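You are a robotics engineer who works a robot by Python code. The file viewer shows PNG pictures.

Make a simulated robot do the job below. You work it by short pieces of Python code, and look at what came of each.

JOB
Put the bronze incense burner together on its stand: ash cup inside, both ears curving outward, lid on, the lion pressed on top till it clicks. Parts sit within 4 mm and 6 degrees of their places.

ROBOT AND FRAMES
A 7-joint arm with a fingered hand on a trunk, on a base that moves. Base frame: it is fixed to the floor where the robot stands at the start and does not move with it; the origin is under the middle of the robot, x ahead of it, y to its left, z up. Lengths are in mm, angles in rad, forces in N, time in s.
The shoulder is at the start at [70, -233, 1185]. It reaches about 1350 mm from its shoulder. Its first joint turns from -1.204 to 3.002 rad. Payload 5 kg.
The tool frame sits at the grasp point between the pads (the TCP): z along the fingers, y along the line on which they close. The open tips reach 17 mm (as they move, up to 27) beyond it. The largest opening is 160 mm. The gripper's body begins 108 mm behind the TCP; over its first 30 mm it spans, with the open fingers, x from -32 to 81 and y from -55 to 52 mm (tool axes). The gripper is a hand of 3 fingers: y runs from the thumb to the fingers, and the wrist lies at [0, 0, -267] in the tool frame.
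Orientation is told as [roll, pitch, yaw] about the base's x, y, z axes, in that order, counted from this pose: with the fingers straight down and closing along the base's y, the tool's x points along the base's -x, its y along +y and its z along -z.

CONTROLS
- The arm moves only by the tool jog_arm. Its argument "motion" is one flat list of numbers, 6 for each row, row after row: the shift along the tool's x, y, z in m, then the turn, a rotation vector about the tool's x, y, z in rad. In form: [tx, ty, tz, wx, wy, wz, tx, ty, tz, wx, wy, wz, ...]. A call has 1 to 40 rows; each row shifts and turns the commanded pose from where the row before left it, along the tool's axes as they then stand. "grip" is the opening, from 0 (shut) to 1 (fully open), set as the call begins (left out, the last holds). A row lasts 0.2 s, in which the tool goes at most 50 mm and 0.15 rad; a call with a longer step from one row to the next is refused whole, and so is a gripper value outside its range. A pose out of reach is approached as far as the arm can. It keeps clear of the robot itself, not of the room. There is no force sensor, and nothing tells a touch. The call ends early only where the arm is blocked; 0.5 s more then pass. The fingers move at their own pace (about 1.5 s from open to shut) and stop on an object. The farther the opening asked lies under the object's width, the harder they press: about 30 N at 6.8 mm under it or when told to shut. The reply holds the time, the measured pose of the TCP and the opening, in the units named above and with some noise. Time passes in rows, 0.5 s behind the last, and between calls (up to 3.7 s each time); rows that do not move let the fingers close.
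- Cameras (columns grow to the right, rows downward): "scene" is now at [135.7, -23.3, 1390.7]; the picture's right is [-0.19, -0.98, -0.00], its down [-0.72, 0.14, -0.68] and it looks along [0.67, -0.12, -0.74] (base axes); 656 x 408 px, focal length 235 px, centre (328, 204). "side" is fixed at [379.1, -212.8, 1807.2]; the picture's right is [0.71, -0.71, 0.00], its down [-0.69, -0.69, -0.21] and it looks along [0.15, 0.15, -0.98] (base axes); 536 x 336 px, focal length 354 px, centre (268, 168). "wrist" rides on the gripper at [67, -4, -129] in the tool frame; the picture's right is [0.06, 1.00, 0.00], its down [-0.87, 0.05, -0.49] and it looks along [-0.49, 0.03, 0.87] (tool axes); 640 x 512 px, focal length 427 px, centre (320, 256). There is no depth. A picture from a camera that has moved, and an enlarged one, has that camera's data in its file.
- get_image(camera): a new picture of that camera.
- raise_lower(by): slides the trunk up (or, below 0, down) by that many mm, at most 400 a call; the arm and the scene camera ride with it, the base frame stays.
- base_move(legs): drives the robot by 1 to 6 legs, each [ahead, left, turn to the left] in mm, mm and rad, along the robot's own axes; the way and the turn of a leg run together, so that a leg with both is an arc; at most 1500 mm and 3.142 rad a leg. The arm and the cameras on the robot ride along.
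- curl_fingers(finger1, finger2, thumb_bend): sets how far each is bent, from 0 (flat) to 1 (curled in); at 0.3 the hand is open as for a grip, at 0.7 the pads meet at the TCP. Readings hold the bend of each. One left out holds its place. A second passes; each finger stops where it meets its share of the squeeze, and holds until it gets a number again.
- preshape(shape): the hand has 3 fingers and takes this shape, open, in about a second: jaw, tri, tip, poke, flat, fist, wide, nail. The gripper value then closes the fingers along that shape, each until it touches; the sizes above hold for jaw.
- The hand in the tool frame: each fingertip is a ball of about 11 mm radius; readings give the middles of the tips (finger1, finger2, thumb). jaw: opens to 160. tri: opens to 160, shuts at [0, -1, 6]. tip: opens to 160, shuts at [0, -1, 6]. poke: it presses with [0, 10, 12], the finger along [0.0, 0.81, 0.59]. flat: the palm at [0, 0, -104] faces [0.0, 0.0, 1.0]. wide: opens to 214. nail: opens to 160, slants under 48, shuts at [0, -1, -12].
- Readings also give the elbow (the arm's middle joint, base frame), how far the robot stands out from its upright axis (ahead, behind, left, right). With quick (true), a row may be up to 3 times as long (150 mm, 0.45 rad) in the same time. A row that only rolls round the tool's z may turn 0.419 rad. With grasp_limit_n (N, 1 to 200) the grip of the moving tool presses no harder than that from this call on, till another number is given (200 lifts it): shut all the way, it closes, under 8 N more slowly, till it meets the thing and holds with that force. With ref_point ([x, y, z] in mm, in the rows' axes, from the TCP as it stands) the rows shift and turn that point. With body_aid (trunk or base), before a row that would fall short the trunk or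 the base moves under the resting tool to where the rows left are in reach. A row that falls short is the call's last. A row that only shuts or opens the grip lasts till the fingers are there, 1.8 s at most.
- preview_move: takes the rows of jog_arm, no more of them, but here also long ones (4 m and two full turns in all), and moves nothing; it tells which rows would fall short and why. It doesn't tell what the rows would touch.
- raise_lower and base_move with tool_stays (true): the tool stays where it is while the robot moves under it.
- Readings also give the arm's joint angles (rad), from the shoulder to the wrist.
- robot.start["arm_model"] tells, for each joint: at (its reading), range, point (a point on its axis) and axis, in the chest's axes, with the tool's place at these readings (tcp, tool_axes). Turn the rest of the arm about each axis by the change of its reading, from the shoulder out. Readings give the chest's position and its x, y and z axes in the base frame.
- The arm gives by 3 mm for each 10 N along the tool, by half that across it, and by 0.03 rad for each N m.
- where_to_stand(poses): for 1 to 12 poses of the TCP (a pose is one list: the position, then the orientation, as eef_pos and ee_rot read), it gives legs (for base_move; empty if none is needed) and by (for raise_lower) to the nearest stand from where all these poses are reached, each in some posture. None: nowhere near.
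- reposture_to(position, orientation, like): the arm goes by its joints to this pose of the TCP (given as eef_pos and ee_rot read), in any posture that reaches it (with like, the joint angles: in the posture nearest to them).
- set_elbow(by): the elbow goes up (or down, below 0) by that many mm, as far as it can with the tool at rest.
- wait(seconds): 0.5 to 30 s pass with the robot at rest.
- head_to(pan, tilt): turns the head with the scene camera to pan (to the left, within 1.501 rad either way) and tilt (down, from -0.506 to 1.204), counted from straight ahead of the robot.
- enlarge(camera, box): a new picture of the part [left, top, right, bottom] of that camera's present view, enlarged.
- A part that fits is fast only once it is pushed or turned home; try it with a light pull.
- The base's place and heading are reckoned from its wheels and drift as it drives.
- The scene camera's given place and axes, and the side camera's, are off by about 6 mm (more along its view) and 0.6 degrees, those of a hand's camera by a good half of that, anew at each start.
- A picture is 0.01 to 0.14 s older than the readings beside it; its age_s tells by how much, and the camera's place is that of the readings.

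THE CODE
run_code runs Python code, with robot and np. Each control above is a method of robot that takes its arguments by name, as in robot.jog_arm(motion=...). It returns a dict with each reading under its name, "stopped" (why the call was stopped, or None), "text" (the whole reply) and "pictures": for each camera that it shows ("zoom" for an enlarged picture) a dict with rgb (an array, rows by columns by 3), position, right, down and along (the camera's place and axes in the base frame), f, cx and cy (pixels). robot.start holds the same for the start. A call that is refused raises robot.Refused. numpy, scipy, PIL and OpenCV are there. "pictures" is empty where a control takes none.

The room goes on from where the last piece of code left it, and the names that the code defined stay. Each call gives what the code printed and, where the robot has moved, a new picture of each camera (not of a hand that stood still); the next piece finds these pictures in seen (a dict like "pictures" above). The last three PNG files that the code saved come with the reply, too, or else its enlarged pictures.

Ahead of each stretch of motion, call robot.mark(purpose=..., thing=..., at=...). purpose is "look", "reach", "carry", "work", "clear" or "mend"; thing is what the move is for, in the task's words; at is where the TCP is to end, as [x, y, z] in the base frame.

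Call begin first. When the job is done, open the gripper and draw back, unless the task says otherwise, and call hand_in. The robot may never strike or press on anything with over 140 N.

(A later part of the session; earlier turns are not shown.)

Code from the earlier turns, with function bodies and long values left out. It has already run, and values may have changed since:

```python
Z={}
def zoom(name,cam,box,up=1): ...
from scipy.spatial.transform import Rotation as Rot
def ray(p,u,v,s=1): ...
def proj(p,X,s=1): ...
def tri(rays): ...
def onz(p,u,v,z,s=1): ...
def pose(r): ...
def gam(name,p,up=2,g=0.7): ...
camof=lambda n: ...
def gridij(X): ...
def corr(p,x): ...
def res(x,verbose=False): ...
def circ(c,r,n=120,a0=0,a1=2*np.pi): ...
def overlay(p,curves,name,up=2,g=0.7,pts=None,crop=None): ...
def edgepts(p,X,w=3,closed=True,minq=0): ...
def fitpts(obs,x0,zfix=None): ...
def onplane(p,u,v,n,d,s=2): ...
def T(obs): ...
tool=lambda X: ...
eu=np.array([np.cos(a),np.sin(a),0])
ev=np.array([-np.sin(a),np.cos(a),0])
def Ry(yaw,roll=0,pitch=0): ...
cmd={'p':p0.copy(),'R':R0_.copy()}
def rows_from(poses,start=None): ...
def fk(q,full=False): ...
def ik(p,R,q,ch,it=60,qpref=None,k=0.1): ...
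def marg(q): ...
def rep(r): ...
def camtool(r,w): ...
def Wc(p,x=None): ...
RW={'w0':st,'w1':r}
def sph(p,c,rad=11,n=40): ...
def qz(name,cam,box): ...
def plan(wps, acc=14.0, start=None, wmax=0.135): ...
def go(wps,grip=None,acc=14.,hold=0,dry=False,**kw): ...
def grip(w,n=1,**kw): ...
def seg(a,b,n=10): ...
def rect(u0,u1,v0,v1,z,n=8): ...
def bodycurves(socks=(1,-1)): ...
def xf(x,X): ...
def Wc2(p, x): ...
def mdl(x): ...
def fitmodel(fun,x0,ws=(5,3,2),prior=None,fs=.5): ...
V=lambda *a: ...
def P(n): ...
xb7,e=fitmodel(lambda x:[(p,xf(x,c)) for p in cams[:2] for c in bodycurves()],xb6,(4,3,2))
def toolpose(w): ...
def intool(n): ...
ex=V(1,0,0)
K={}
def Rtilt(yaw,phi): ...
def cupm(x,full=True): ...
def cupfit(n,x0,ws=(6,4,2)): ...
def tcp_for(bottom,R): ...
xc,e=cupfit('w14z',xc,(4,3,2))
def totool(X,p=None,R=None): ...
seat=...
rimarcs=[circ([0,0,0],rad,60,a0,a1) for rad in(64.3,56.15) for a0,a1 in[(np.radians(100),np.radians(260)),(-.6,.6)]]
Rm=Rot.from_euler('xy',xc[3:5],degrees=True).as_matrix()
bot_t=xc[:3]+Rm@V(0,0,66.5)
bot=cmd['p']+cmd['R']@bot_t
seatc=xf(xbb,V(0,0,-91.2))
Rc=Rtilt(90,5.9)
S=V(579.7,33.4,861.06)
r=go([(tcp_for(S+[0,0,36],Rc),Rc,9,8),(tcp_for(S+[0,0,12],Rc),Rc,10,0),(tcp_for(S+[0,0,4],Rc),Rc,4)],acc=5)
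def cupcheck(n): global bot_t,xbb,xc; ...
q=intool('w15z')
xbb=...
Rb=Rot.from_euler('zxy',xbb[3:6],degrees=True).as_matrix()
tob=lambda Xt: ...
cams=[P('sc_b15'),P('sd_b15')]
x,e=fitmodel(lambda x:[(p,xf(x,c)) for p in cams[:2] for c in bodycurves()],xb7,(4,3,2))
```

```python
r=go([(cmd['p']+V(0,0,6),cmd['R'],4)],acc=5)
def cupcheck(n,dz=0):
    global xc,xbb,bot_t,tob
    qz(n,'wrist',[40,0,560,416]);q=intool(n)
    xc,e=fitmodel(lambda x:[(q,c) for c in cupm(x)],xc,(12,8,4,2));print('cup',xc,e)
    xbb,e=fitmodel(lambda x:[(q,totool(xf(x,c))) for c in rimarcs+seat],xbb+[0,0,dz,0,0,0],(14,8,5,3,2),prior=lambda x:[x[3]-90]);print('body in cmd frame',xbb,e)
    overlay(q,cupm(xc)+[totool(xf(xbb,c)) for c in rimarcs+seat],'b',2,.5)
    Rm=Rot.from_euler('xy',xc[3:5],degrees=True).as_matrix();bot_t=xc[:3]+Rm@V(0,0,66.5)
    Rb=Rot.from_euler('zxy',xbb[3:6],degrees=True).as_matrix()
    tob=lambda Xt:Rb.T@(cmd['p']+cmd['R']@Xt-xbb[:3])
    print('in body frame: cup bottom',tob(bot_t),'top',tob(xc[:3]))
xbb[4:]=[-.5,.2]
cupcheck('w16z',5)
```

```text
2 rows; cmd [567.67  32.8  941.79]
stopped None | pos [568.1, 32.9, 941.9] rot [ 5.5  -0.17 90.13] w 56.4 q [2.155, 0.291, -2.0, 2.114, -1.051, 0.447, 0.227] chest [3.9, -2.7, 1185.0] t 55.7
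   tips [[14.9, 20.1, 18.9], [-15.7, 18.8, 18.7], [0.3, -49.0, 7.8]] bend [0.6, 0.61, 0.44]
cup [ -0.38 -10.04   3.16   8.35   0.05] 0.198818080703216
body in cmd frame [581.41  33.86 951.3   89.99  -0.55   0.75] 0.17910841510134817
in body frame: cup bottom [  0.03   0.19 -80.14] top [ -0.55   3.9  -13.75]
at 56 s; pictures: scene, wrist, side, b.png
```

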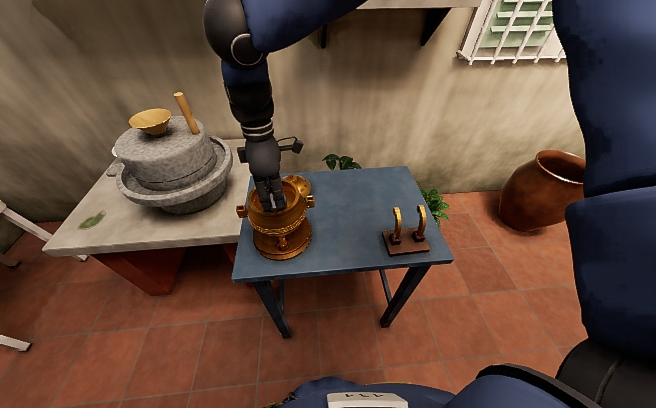

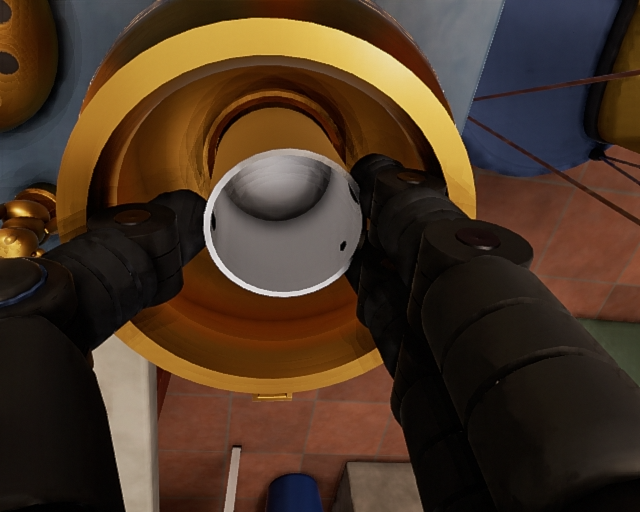

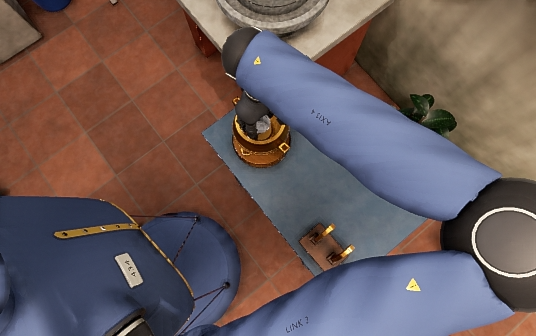

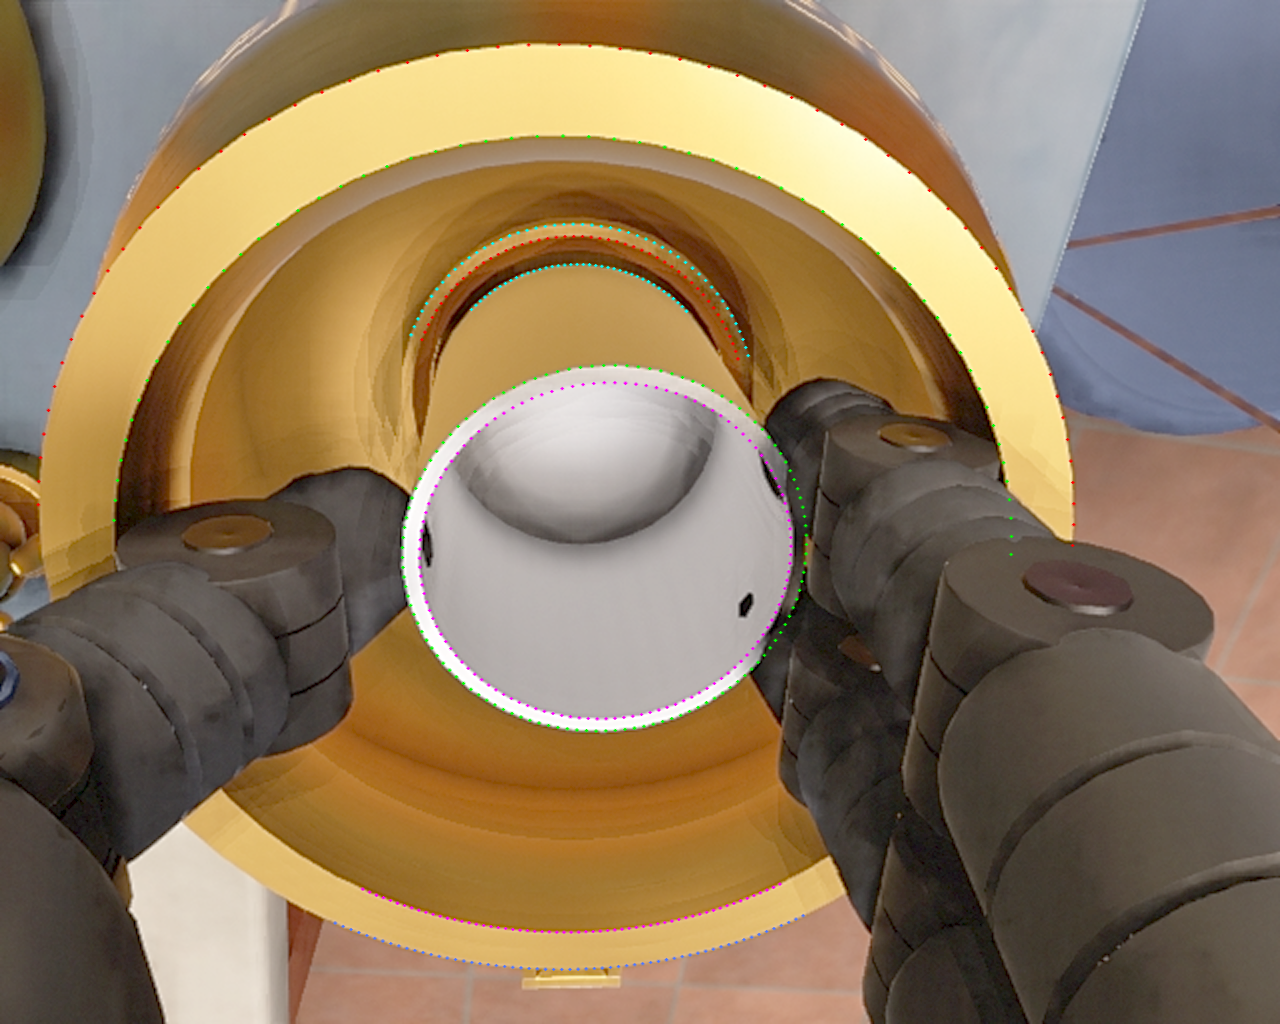

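```python
r=go([(cmd['p']+V(-1.5,0,8),cmd['R'],5)],acc=5)
r=robot.curl_fingers(thumb_bend=0.515);rep(r)
xbb[2]=952;xbb[5]=.3
xc[1]-=3
cupcheck('w17z',0)
```

```text
3 rows; cmd [566.17  32.8  949.79]
stopped None | pos [565.8, 31.8, 950.0] rot [ 5.79 -0.11 89.95] w 57.1 q [2.164, 0.295, -1.993, 2.115, -1.056, 0.461, 0.23] chest [4.4, -2.6, 1185.1] t 57.2
   tips [[15.0, 19.0, 19.5], [-14.7, 18.0, 17.7], [0.6, -51.6, 7.2]] bend [0.61, 0.62, 0.45]
stopped None | pos [565.4, 31.9, 950.0] rot [ 5.9  -0.11 89.95] w 59.2 q [2.164, 0.295, -1.993, 2.115, -1.056, 0.461, 0.23] chest [4.1, -2.6, 1185.1] t 58.5
   tips [[15.7, 16.2, 17.5], [-14.7, 15.3, 18.0], [0.8, -56.0, 4.1]] bend [0.62, 0.63, 0.46]
cup [ -0.07 -14.87   1.59  10.83  -1.14] 0.187364836919509
body in cmd frame [581.38  33.93 952.18  90.    -0.51   0.35] 0.19038826980881668
in body frame: cup bottom [  0.88  -5.58 -71.7 ] top [-1.01  0.55 -5.51]
at 58 s; pictures: scene, wrist, side, b.png
```

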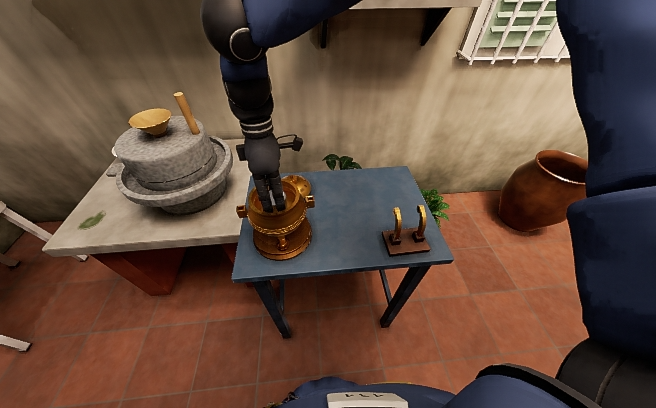

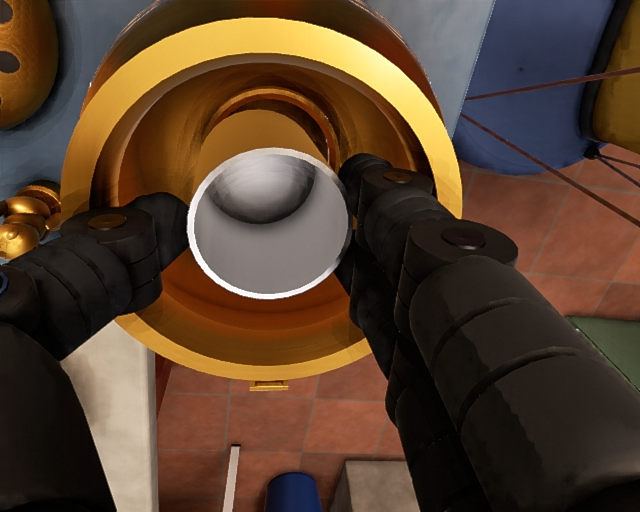

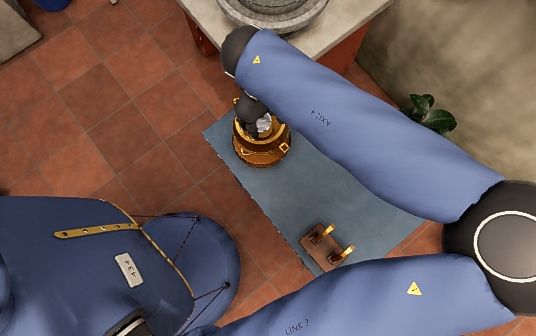

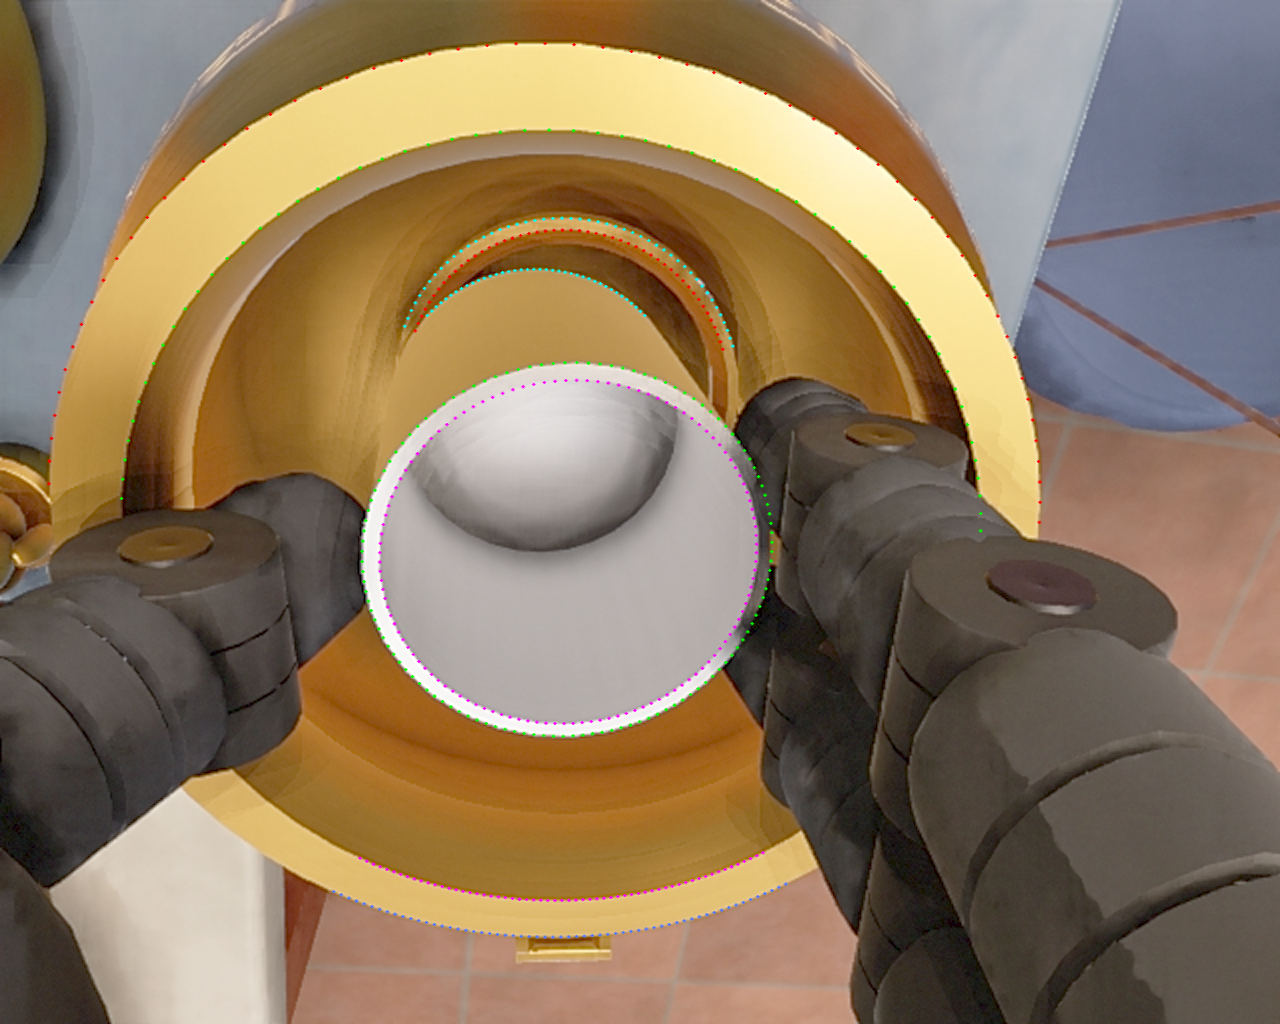

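```python
q=intool('w17z')
for nm,(u,v),xx,x0 in [('fm',(1042,586),25,15),('fd',(880,435),23.7,15),('td',(166,545),12,0)]:
    X=onplane(q,u,v,ex,xx,2);X[0]=x0;K[nm]=X;print(nm,X,tob(X))
K['ft']=V(15,15,17.8);K['tt']=V(0,-56.5,4.1)
print(tob(K['ft']),tob(K['tt']))
def clear(dphi,dy,dz):
    # about the cup's top centre, in the body frame; release state: cup and fingers 2.5 toward the thumb
    c=tob(xc[:3]);Rx=Rot.from_euler('x',dphi,degrees=True)
    f=lambda Xt:Rx.apply(tob(Xt)-c)+c+[0,dy,dz]
    def d(a,b):
        S=np.linspace(f(a),f(b),20);return np.hypot(56.15+np.minimum(S[:,2],0)*.2-np.hypot(S[:,0],S[:,1]),np.maximum(S[:,2],0)).min()
    td=K['td']+[0,-4,0];tt=K['tt']+[0,-4.5,0];tm=V(0,-66,-59)
    return f(bot_t+[0,-2.5,0]),f(xc[:3]+[0,-2.5,0]),np.array([d(td,tm),d(tt,td),d(K['ft'],K['fd']),d(K['fd'],K['fm'])])
for a in [(0,0,0),(0,7,0),(2,5.5,0),(3,4.5,0),(4,3.5,0),(4,3.5,2),(3,4.5,2),(5,2.5,2)]:print(a,*clear(*a))
```

```text
fm [ 15.    29.92 -48.83] [-16.56  40.26  48.86]
fd [15.   22.93 -6.18] [-16.18  37.42   5.73]
td [  0.   -57.96 -23.3 ] [ -1.26 -44.75  15.08]
[-15.96  31.85 -18.9 ] [ -1.02 -40.64 -12.04]
(0, 0, 0) [  0.89  -8.07 -71.95] [-1.   -1.94 -5.76] [16.46  8.52 16.23 16.41]
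(0, 7, 0) [  0.89  -1.07 -71.95] [-1.    5.06 -5.76] [20.58 15.52  9.88 10.56]
(2, 5.5, 0) [  0.89  -0.24 -72.21] [-1.    3.57 -5.84] [17.82 13.97 11.56 12.77]
(3, 4.5, 0) [  0.89  -0.08 -72.31] [-1.    2.57 -5.89] [16.29 12.95 12.4  14.07]
(4, 3.5, 0) [  0.89   0.09 -72.39] [-1.    1.58 -5.93] [14.77 11.68 13.25 15.38]
(4, 3.5, 2) [  0.89   0.09 -70.39] [-1.    1.58 -3.93] [16.34 12.08 13.65 16.54]
(3, 4.5, 2) [  0.89  -0.08 -70.31] [-1.    2.57 -3.89] [17.82 13.32 12.8  15.25]
(5, 2.5, 2) [  0.89   0.26 -70.44] [-1.    0.59 -3.97] [14.88 10.81 14.5  17.83]
at 58 s; pictures: none, as the robot has not moved
```

```python
ctop=cmd['p']+cmd['R']@xc[:3]
Rn=Rtilt(90,8.9)
pn=ctop+V(-4.5,-0.6,1)-Rn@xc[:3]
r=go([(pn,Rn,4)],acc=4)
r=robot.curl_fingers(thumb_bend=0.49);rep(r)
xc[1]-=2
cupcheck('w18z',0)
```

```text
5 rows; cmd [561.85  32.2  951.55]
stopped None | pos [561.0, 31.9, 951.4] rot [ 8.82  0.17 90.07] w 59.3 q [2.155, 0.295, -1.99, 2.093, -1.061, 0.518, 0.211] chest [5.3, -3.0, 1184.9] t 59.8
   tips [[15.2, 14.0, 18.5], [-14.9, 14.0, 18.2], [0.3, -56.1, 1.2]] bend [0.62, 0.63, 0.46]
stopped None | pos [561.0, 32.0, 951.5] rot [ 8.82  0.11 90.07] w 54.5 q [2.155, 0.295, -1.99, 2.093, -1.061, 0.518, 0.211] chest [5.2, -3.0, 1184.9] t 61.0
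   tips [[15.2, 14.0, 18.5], [-14.9, 14.0, 18.2], [0.2, -51.1, 5.1]] bend [0.62, 0.63, 0.45]
cup [  1.54 -18.19   4.73  11.6   -0.92] 0.8071368259831746
body in cmd frame [581.58  33.64 951.5   89.96  -0.22   0.22] 0.18149005554980502
in body frame: cup bottom [ -1.63  -0.93 -73.87] top [-2.94  2.46 -7.47]
at 61 s; pictures: scene, wrist, side, b.png
```

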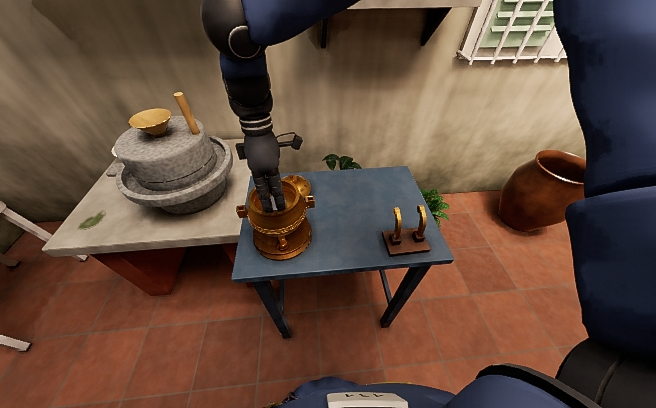

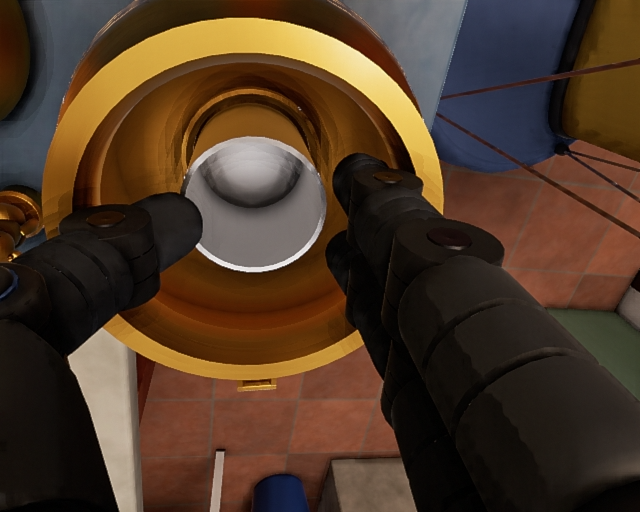

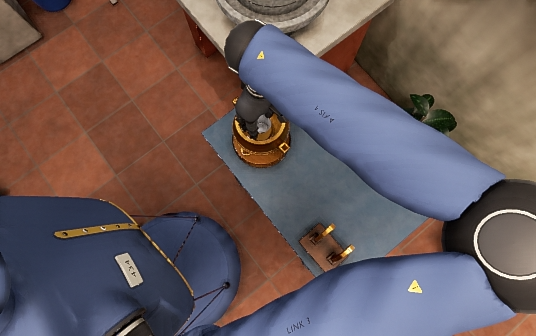

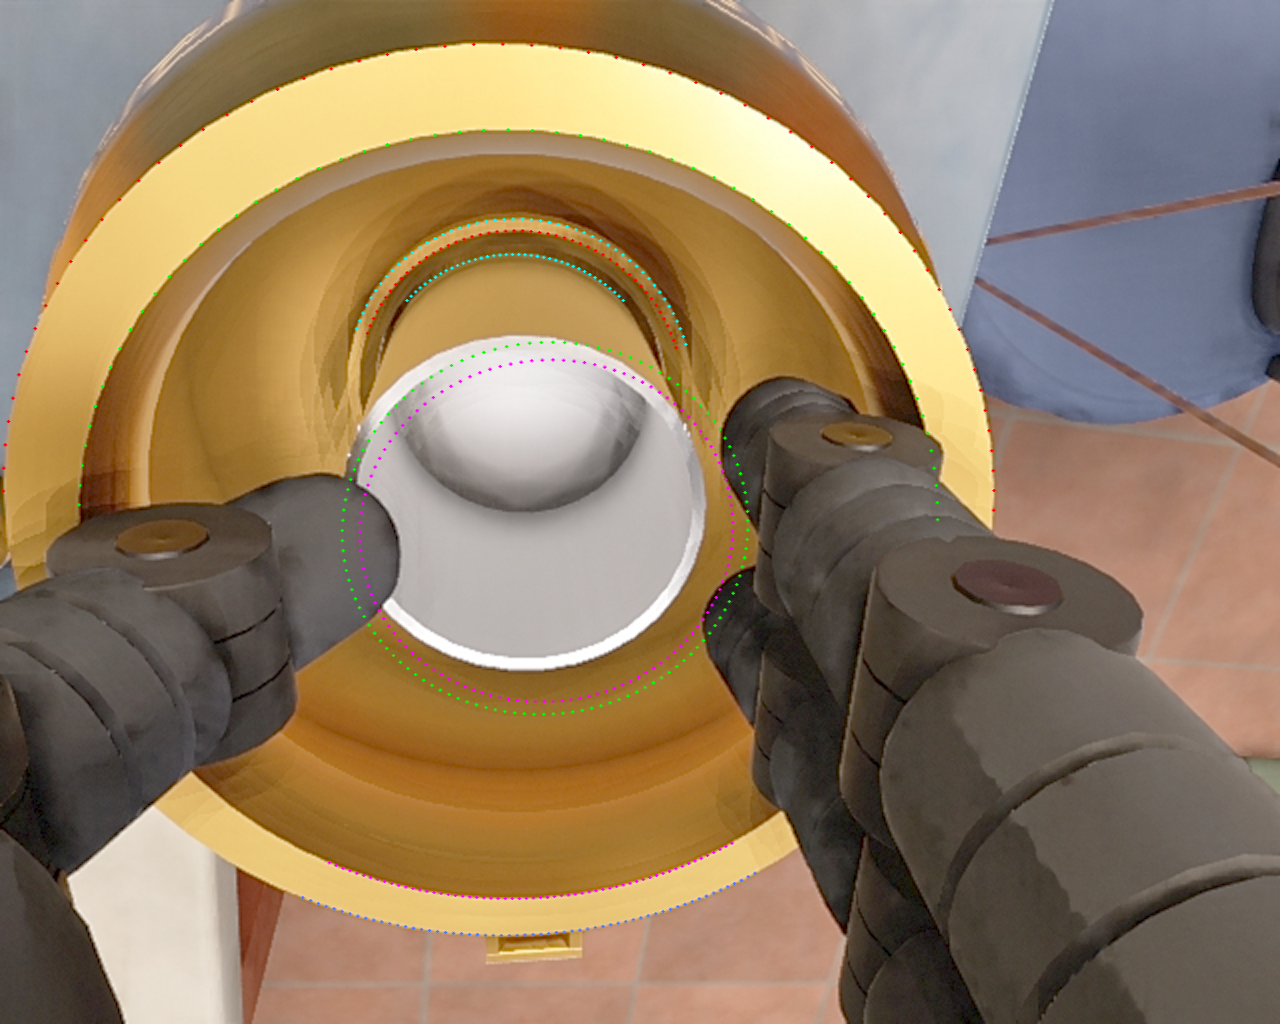

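```python
xc=np.r_[totool(xf(xbb,V(0,0,-24.3))),9.1,-.2]
cupcheck('w19z',0)
```

```text
cup [ -1.34 -23.74  20.39   8.84   3.28] 0.5376192683266805
body in cmd frame [581.58  33.64 951.5   89.96  -0.22   0.21] 0.1881821074452376
in body frame: cup bottom [ -3.5   -0.86 -90.18] top [  0.    -0.66 -23.77]
at 61 s; pictures: b.png
```

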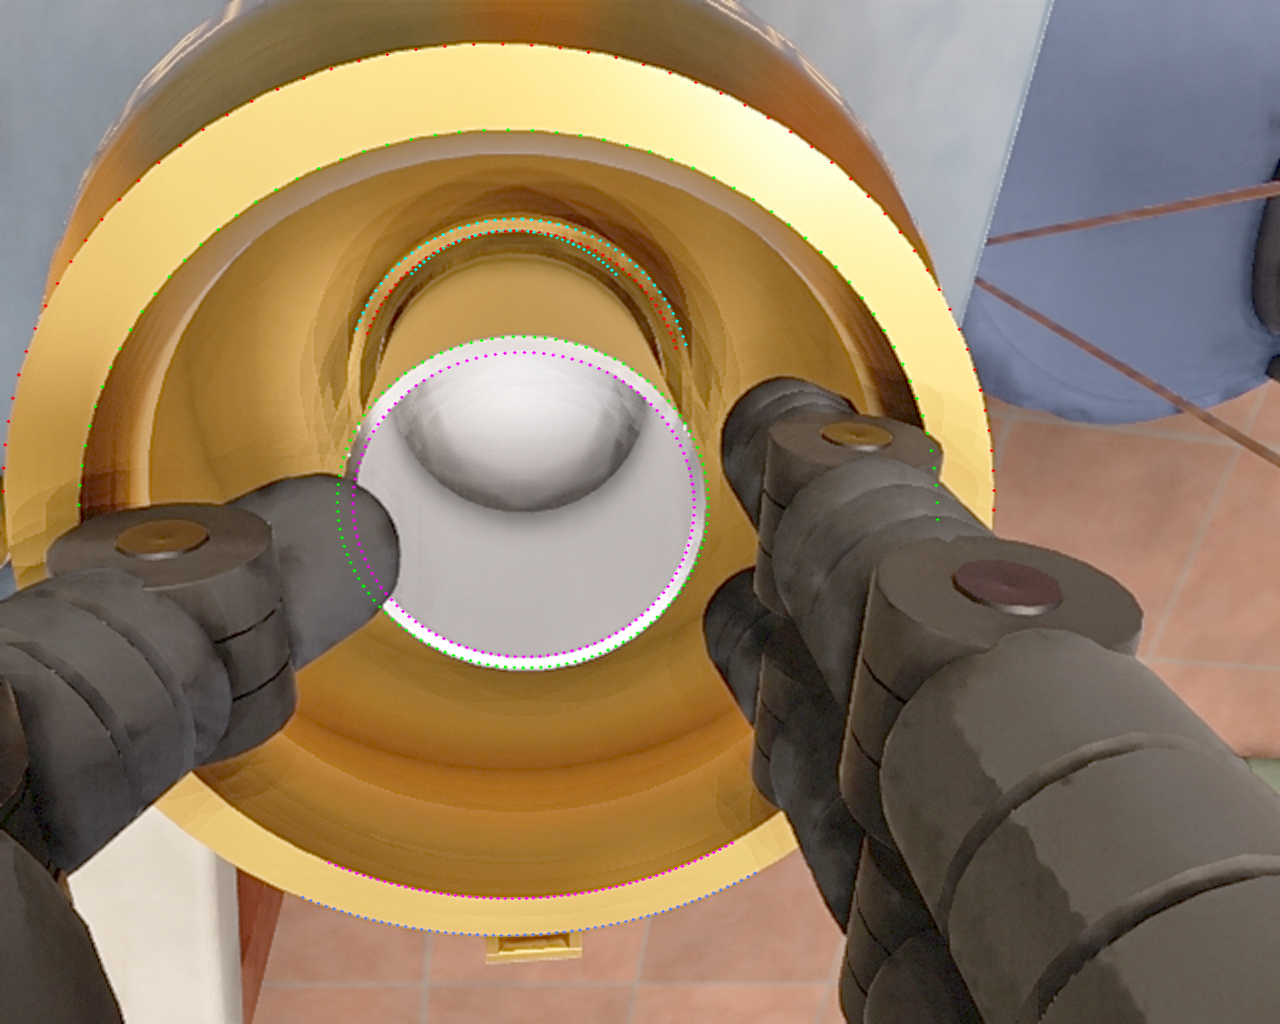

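```python
robot.mark(purpose='clear',thing='ash cup',at=[562,10,1010])
r=go([(cmd['p']+V(1,0,45),Rtilt(90,7),16,15),(V(555,-30,1015),Rtilt(80,4),30)],acc=10)
E1=530.3*eu-253.0*ev;E2=530.3*eu-323.3*ev;print(E1,E2)
robot.mark(purpose='reach',thing='first ear',at=[E1[0],E1[1],884])
r=robot.preshape(shape='jaw');rep(r)
r=go([(V(E1[0]+8,E1[1]+25,985),Ry(3),45,50),(E1+[0,0,915],Ry(-3.6),22)],grip=42,acc=12,grasp_limit_n=200)
Z['w20']=robot.get_image(camera='wrist')['pictures']['wrist'];RW['w20']=r
qz('sc_b20','scene',[210,172,345,266]);qz('sd_b20','side',[205,85,325,170])
cams=[P('sc_b20'),P('sd_b20')]
xb20,e=fitmodel(lambda x:[(p,xf(x,c)) for p in cams[:2] for c in bodycurves()],xb7,(4,3,2));print('body',xb20,e)
xcp,e=fitmodel(lambda x:[(cams[1],circ(x,rad)) for rad in(28.19,25.94)]+[(cams[0],circ(x,rad,40,-1.3,1.3)) for rad in(28.19,25.94)],xb20[:3]-[0,0,23.8],(3,2));print('cup',xcp-xb20[:3],e)
overlay(cams[0],[xf(xb20,c) for c in bodycurves()]+[circ(xcp,28.19)],'a');overlay(cams[1],[xf(xb20,c) for c in bodycurves()]+[circ(xcp,28.19)],'b')
```

```text
8 rows; cmd [ 555.  -30. 1015.]
stopped None | pos [555.6, -29.0, 1014.2] rot [ 4.24 -0.23 79.76] w 51.4 q [2.269, 0.435, -1.965, 2.196, -1.107, 0.527, 0.36] chest [5.0, -4.3, 1184.4] t 63.0
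   tips [[15.2, 14.0, 18.5], [-14.9, 14.0, 18.2], [0.3, -48.3, 2.9]] bend [0.62, 0.63, 0.47]
[ 513.37 -285.8     0.  ] [ 508.95 -355.96    0.  ]
stopped None | pos [555.4, -28.8, 1014.1] rot [ 4.24 -0.11 79.76] w 160.0 q [2.269, 0.433, -1.965, 2.196, -1.108, 0.527, 0.36] chest [5.0, -4.0, 1184.4] t 63.9
   tips [[14.9, 90.5, 7.0], [-15.0, 87.4, 7.4], [-0.2, -90.8, 4.8]] bend [0.3, 0.31, 0.32]
17 rows; cmd [ 513.37 -285.8   915.  ]
stopped None | pos [514.2, -287.0, 915.5] rot [ 0.4   0.11 -3.32] w 40.9 q [2.264, 0.937, -2.187, 2.435, -1.253, 0.227, 1.47] chest [2.2, -5.6, 1185.8] t 67.9
   tips [[14.6, 30.8, 5.9], [-15.0, 31.5, 6.6], [0.4, -32.6, 4.8]] bend [0.6, 0.6, 0.6]
body [581.34  33.56 952.01  89.77   0.04  -0.1 ] 0.19261105562037717
cup [ -0.13   0.08 -23.14] 0.13539133220181038
at 68 s; pictures: scene, wrist, side, a.png, b.png
```

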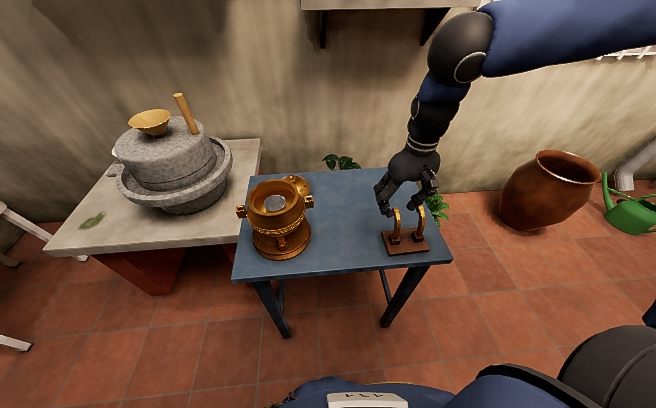

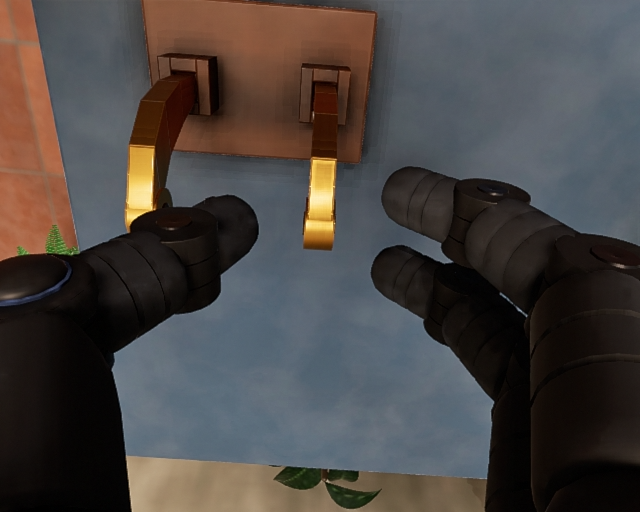

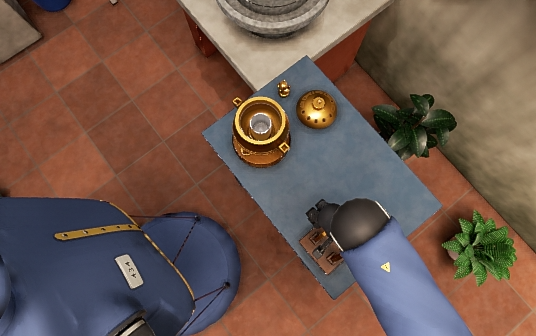

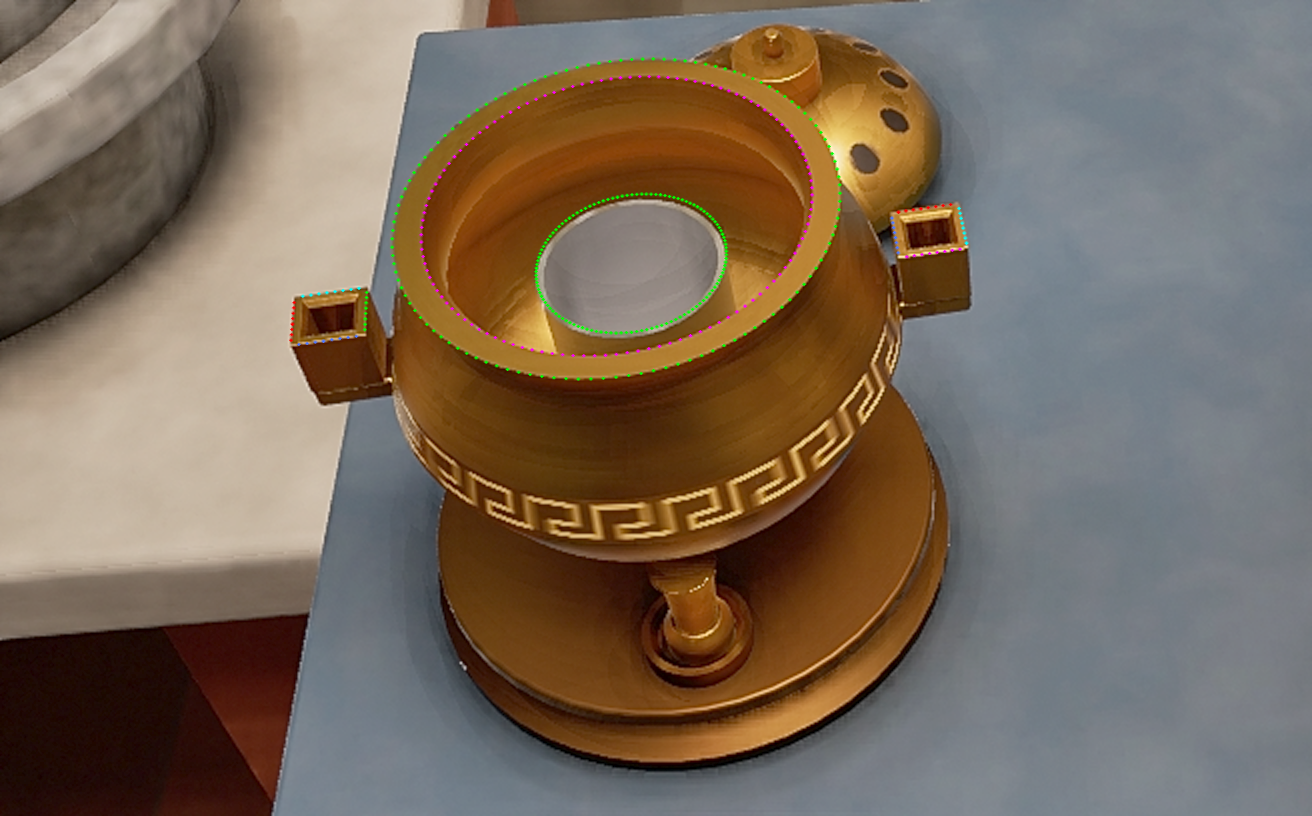

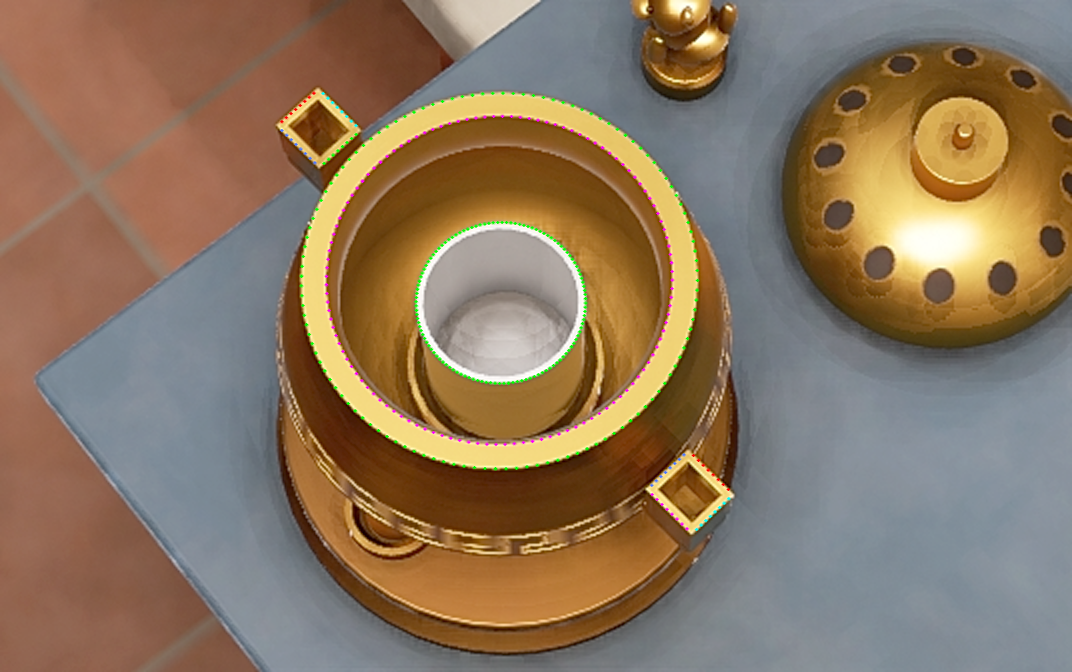

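```python
qz('w20z','wrist',[110,30,470,318]);qz('sc_e20','scene',[365,185,445,255])
EB=np.array([[-5,0],[-4.8,22.7],[0.3,45.6],[14.3,63.2],[35.3,73.0]]);EI=np.array([[7,0],[12.4,22],[21.2,44.8],[32,58]]);ES=V(41.6,63.2,10.5)
def earcurves(side=0,parts='bcs',EB=None,ES_=None,EI_=None):
    EB=globals()['EB'] if EB is None else EB;S=ES if ES_ is None else ES_;EI=globals()['EI'] if EI_ is None else EI_
    cs=[]
    if 'b' in parts:
        for v in(-5,5):
            for i in range(4):cs.append(seg([EB[i,0],v,EB[i,1]],[EB[i+1,0],v,EB[i+1,1]],8))
    if 'c' in parts:
        for i in(1,2,3,4):cs.append(seg([EB[i,0],-4,EB[i,1]],[EB[i,0],4,EB[i,1]],5))
    if 's' in parts and side:
        t=np.linspace(0,2*np.pi,30,endpoint=False);cs.append(np.c_[S[0]+S[2]*np.cos(t),np.full(30,6*side),S[1]+S[2]*np.sin(t)])
        cs.append(np.c_[S[0]+4.3*np.cos(t),np.full(30,6.1*side),S[1]+4.3*np.sin(t)])
    if 'i' in parts and side:
        for i in range(3):cs.append(seg([EI[i,0],5*side,EI[i,1]],[EI[i+1,0],5*side,EI[i+1,1]],8))
    return cs
e1=np.r_[498.3*eu-253*ev+[0,0,818.3],-3.6,0,0];e2=np.r_[498.3*eu-323.3*ev+[0,0,818.3],-3.6,0,0]
q=intool('w20z')
Dq=lambda x,X:totool(X+x[:3])
def m(x):
    o=[(q,Dq(x,xf(e1,c))) for c in earcurves()[1:4]+earcurves()[5:]]+[(q,Dq(x,xf(e2,c))) for c in earcurves(1,'bci')]
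    return o
d,e=fitmodel(m,[0,0,0],(14,8,4,2));print(d,e)
overlay(q,[Dq(d,xf(ee,c)) for ee in(e1,e2) for c in earcurves(1,'bcsi')]+[sph(q,np.array(t)) for t in r['fingertips']],'a',2,.5)
p=P('sc_e20')
overlay(p,[xf(ee,c) for ee in(e1,e2) for c in earcurves(1,'bcsi')]+[sph(p,cmd['p']+cmd['R']@np.array(t)) for t in r['fingertips']],'b',2,.5)
```

```text
[ 1.82  1.64 -0.28] 0.3412966277091587
at 68 s; pictures: a.png, b.png
```

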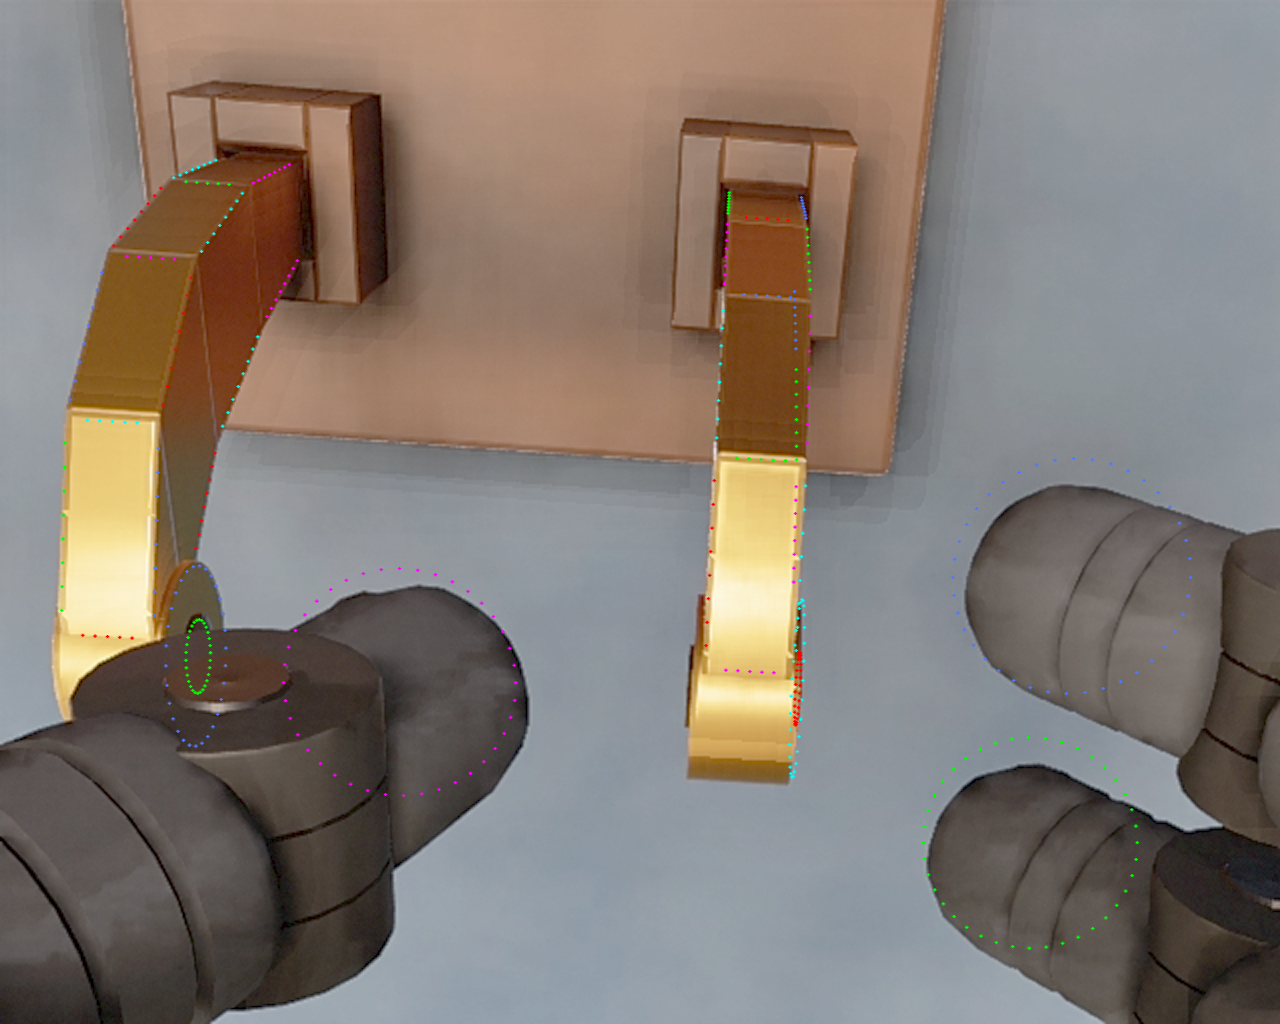

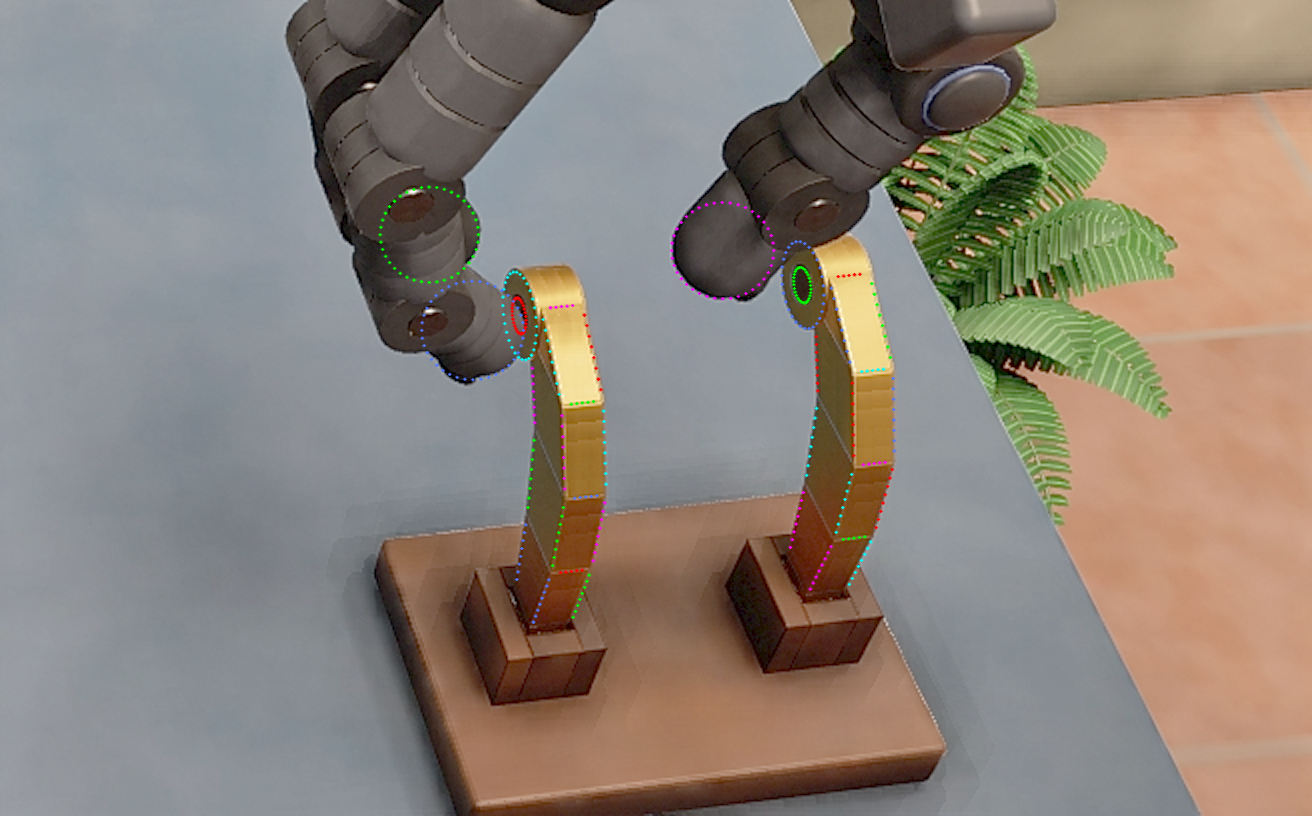

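```python
G=E1+V(0.4,1.3,884)
robot.mark(purpose='reach',thing='first ear',at=G.tolist())
r=go([(G,Ry(-3.6),12)],acc=7)
r=grip(0)
Z['w21']=robot.get_image(camera='wrist')['pictures']['wrist'];RW['w21']=r
qz('w21z','wrist',[150,40,490,312]);qz('sc_e21','scene',[365,185,445,255])
q=intool('w21z');p=P('sc_e21')
overlay(q,[Dq(V(1.5,1.3,0),xf(ee,c)) for ee in(e1,) for c in earcurves(1,'bc')]+[sph(q,np.array(t)) for t in r['fingertips']],'a',2,.5)
overlay(p,[xf(ee,c) for ee in(e1,) for c in earcurves(1,'bcsi')],'b',2,.5)
```

```text
4 rows; cmd [ 513.77 -284.5   884.  ]
stopped None | pos [514.7, -285.1, 883.1] rot [ 0.4   0.11 -3.32] w 40.9 q [2.199, 0.93, -2.197, 2.433, -1.232, 0.155, 1.473] chest [2.3, -5.5, 1185.8] t 69.1
   tips [[14.6, 30.8, 5.9], [-15.0, 31.5, 6.6], [0.4, -32.6, 4.8]] bend [0.6, 0.6, 0.6]
stopped None | pos [515.1, -285.1, 882.9] rot [ 0.4   0.11 -3.32] w 5.4 q [2.199, 0.93, -2.197, 2.433, -1.232, 0.155, 1.471] chest [2.3, -5.5, 1185.8] t 70.8
   tips [[14.4, 13.7, 5.6], [-15.4, 12.5, 6.9], [0.4, -15.7, 5.0]] bend [0.69, 0.69, 0.68]
at 71 s; pictures: scene, wrist, side, a.png, b.png
```

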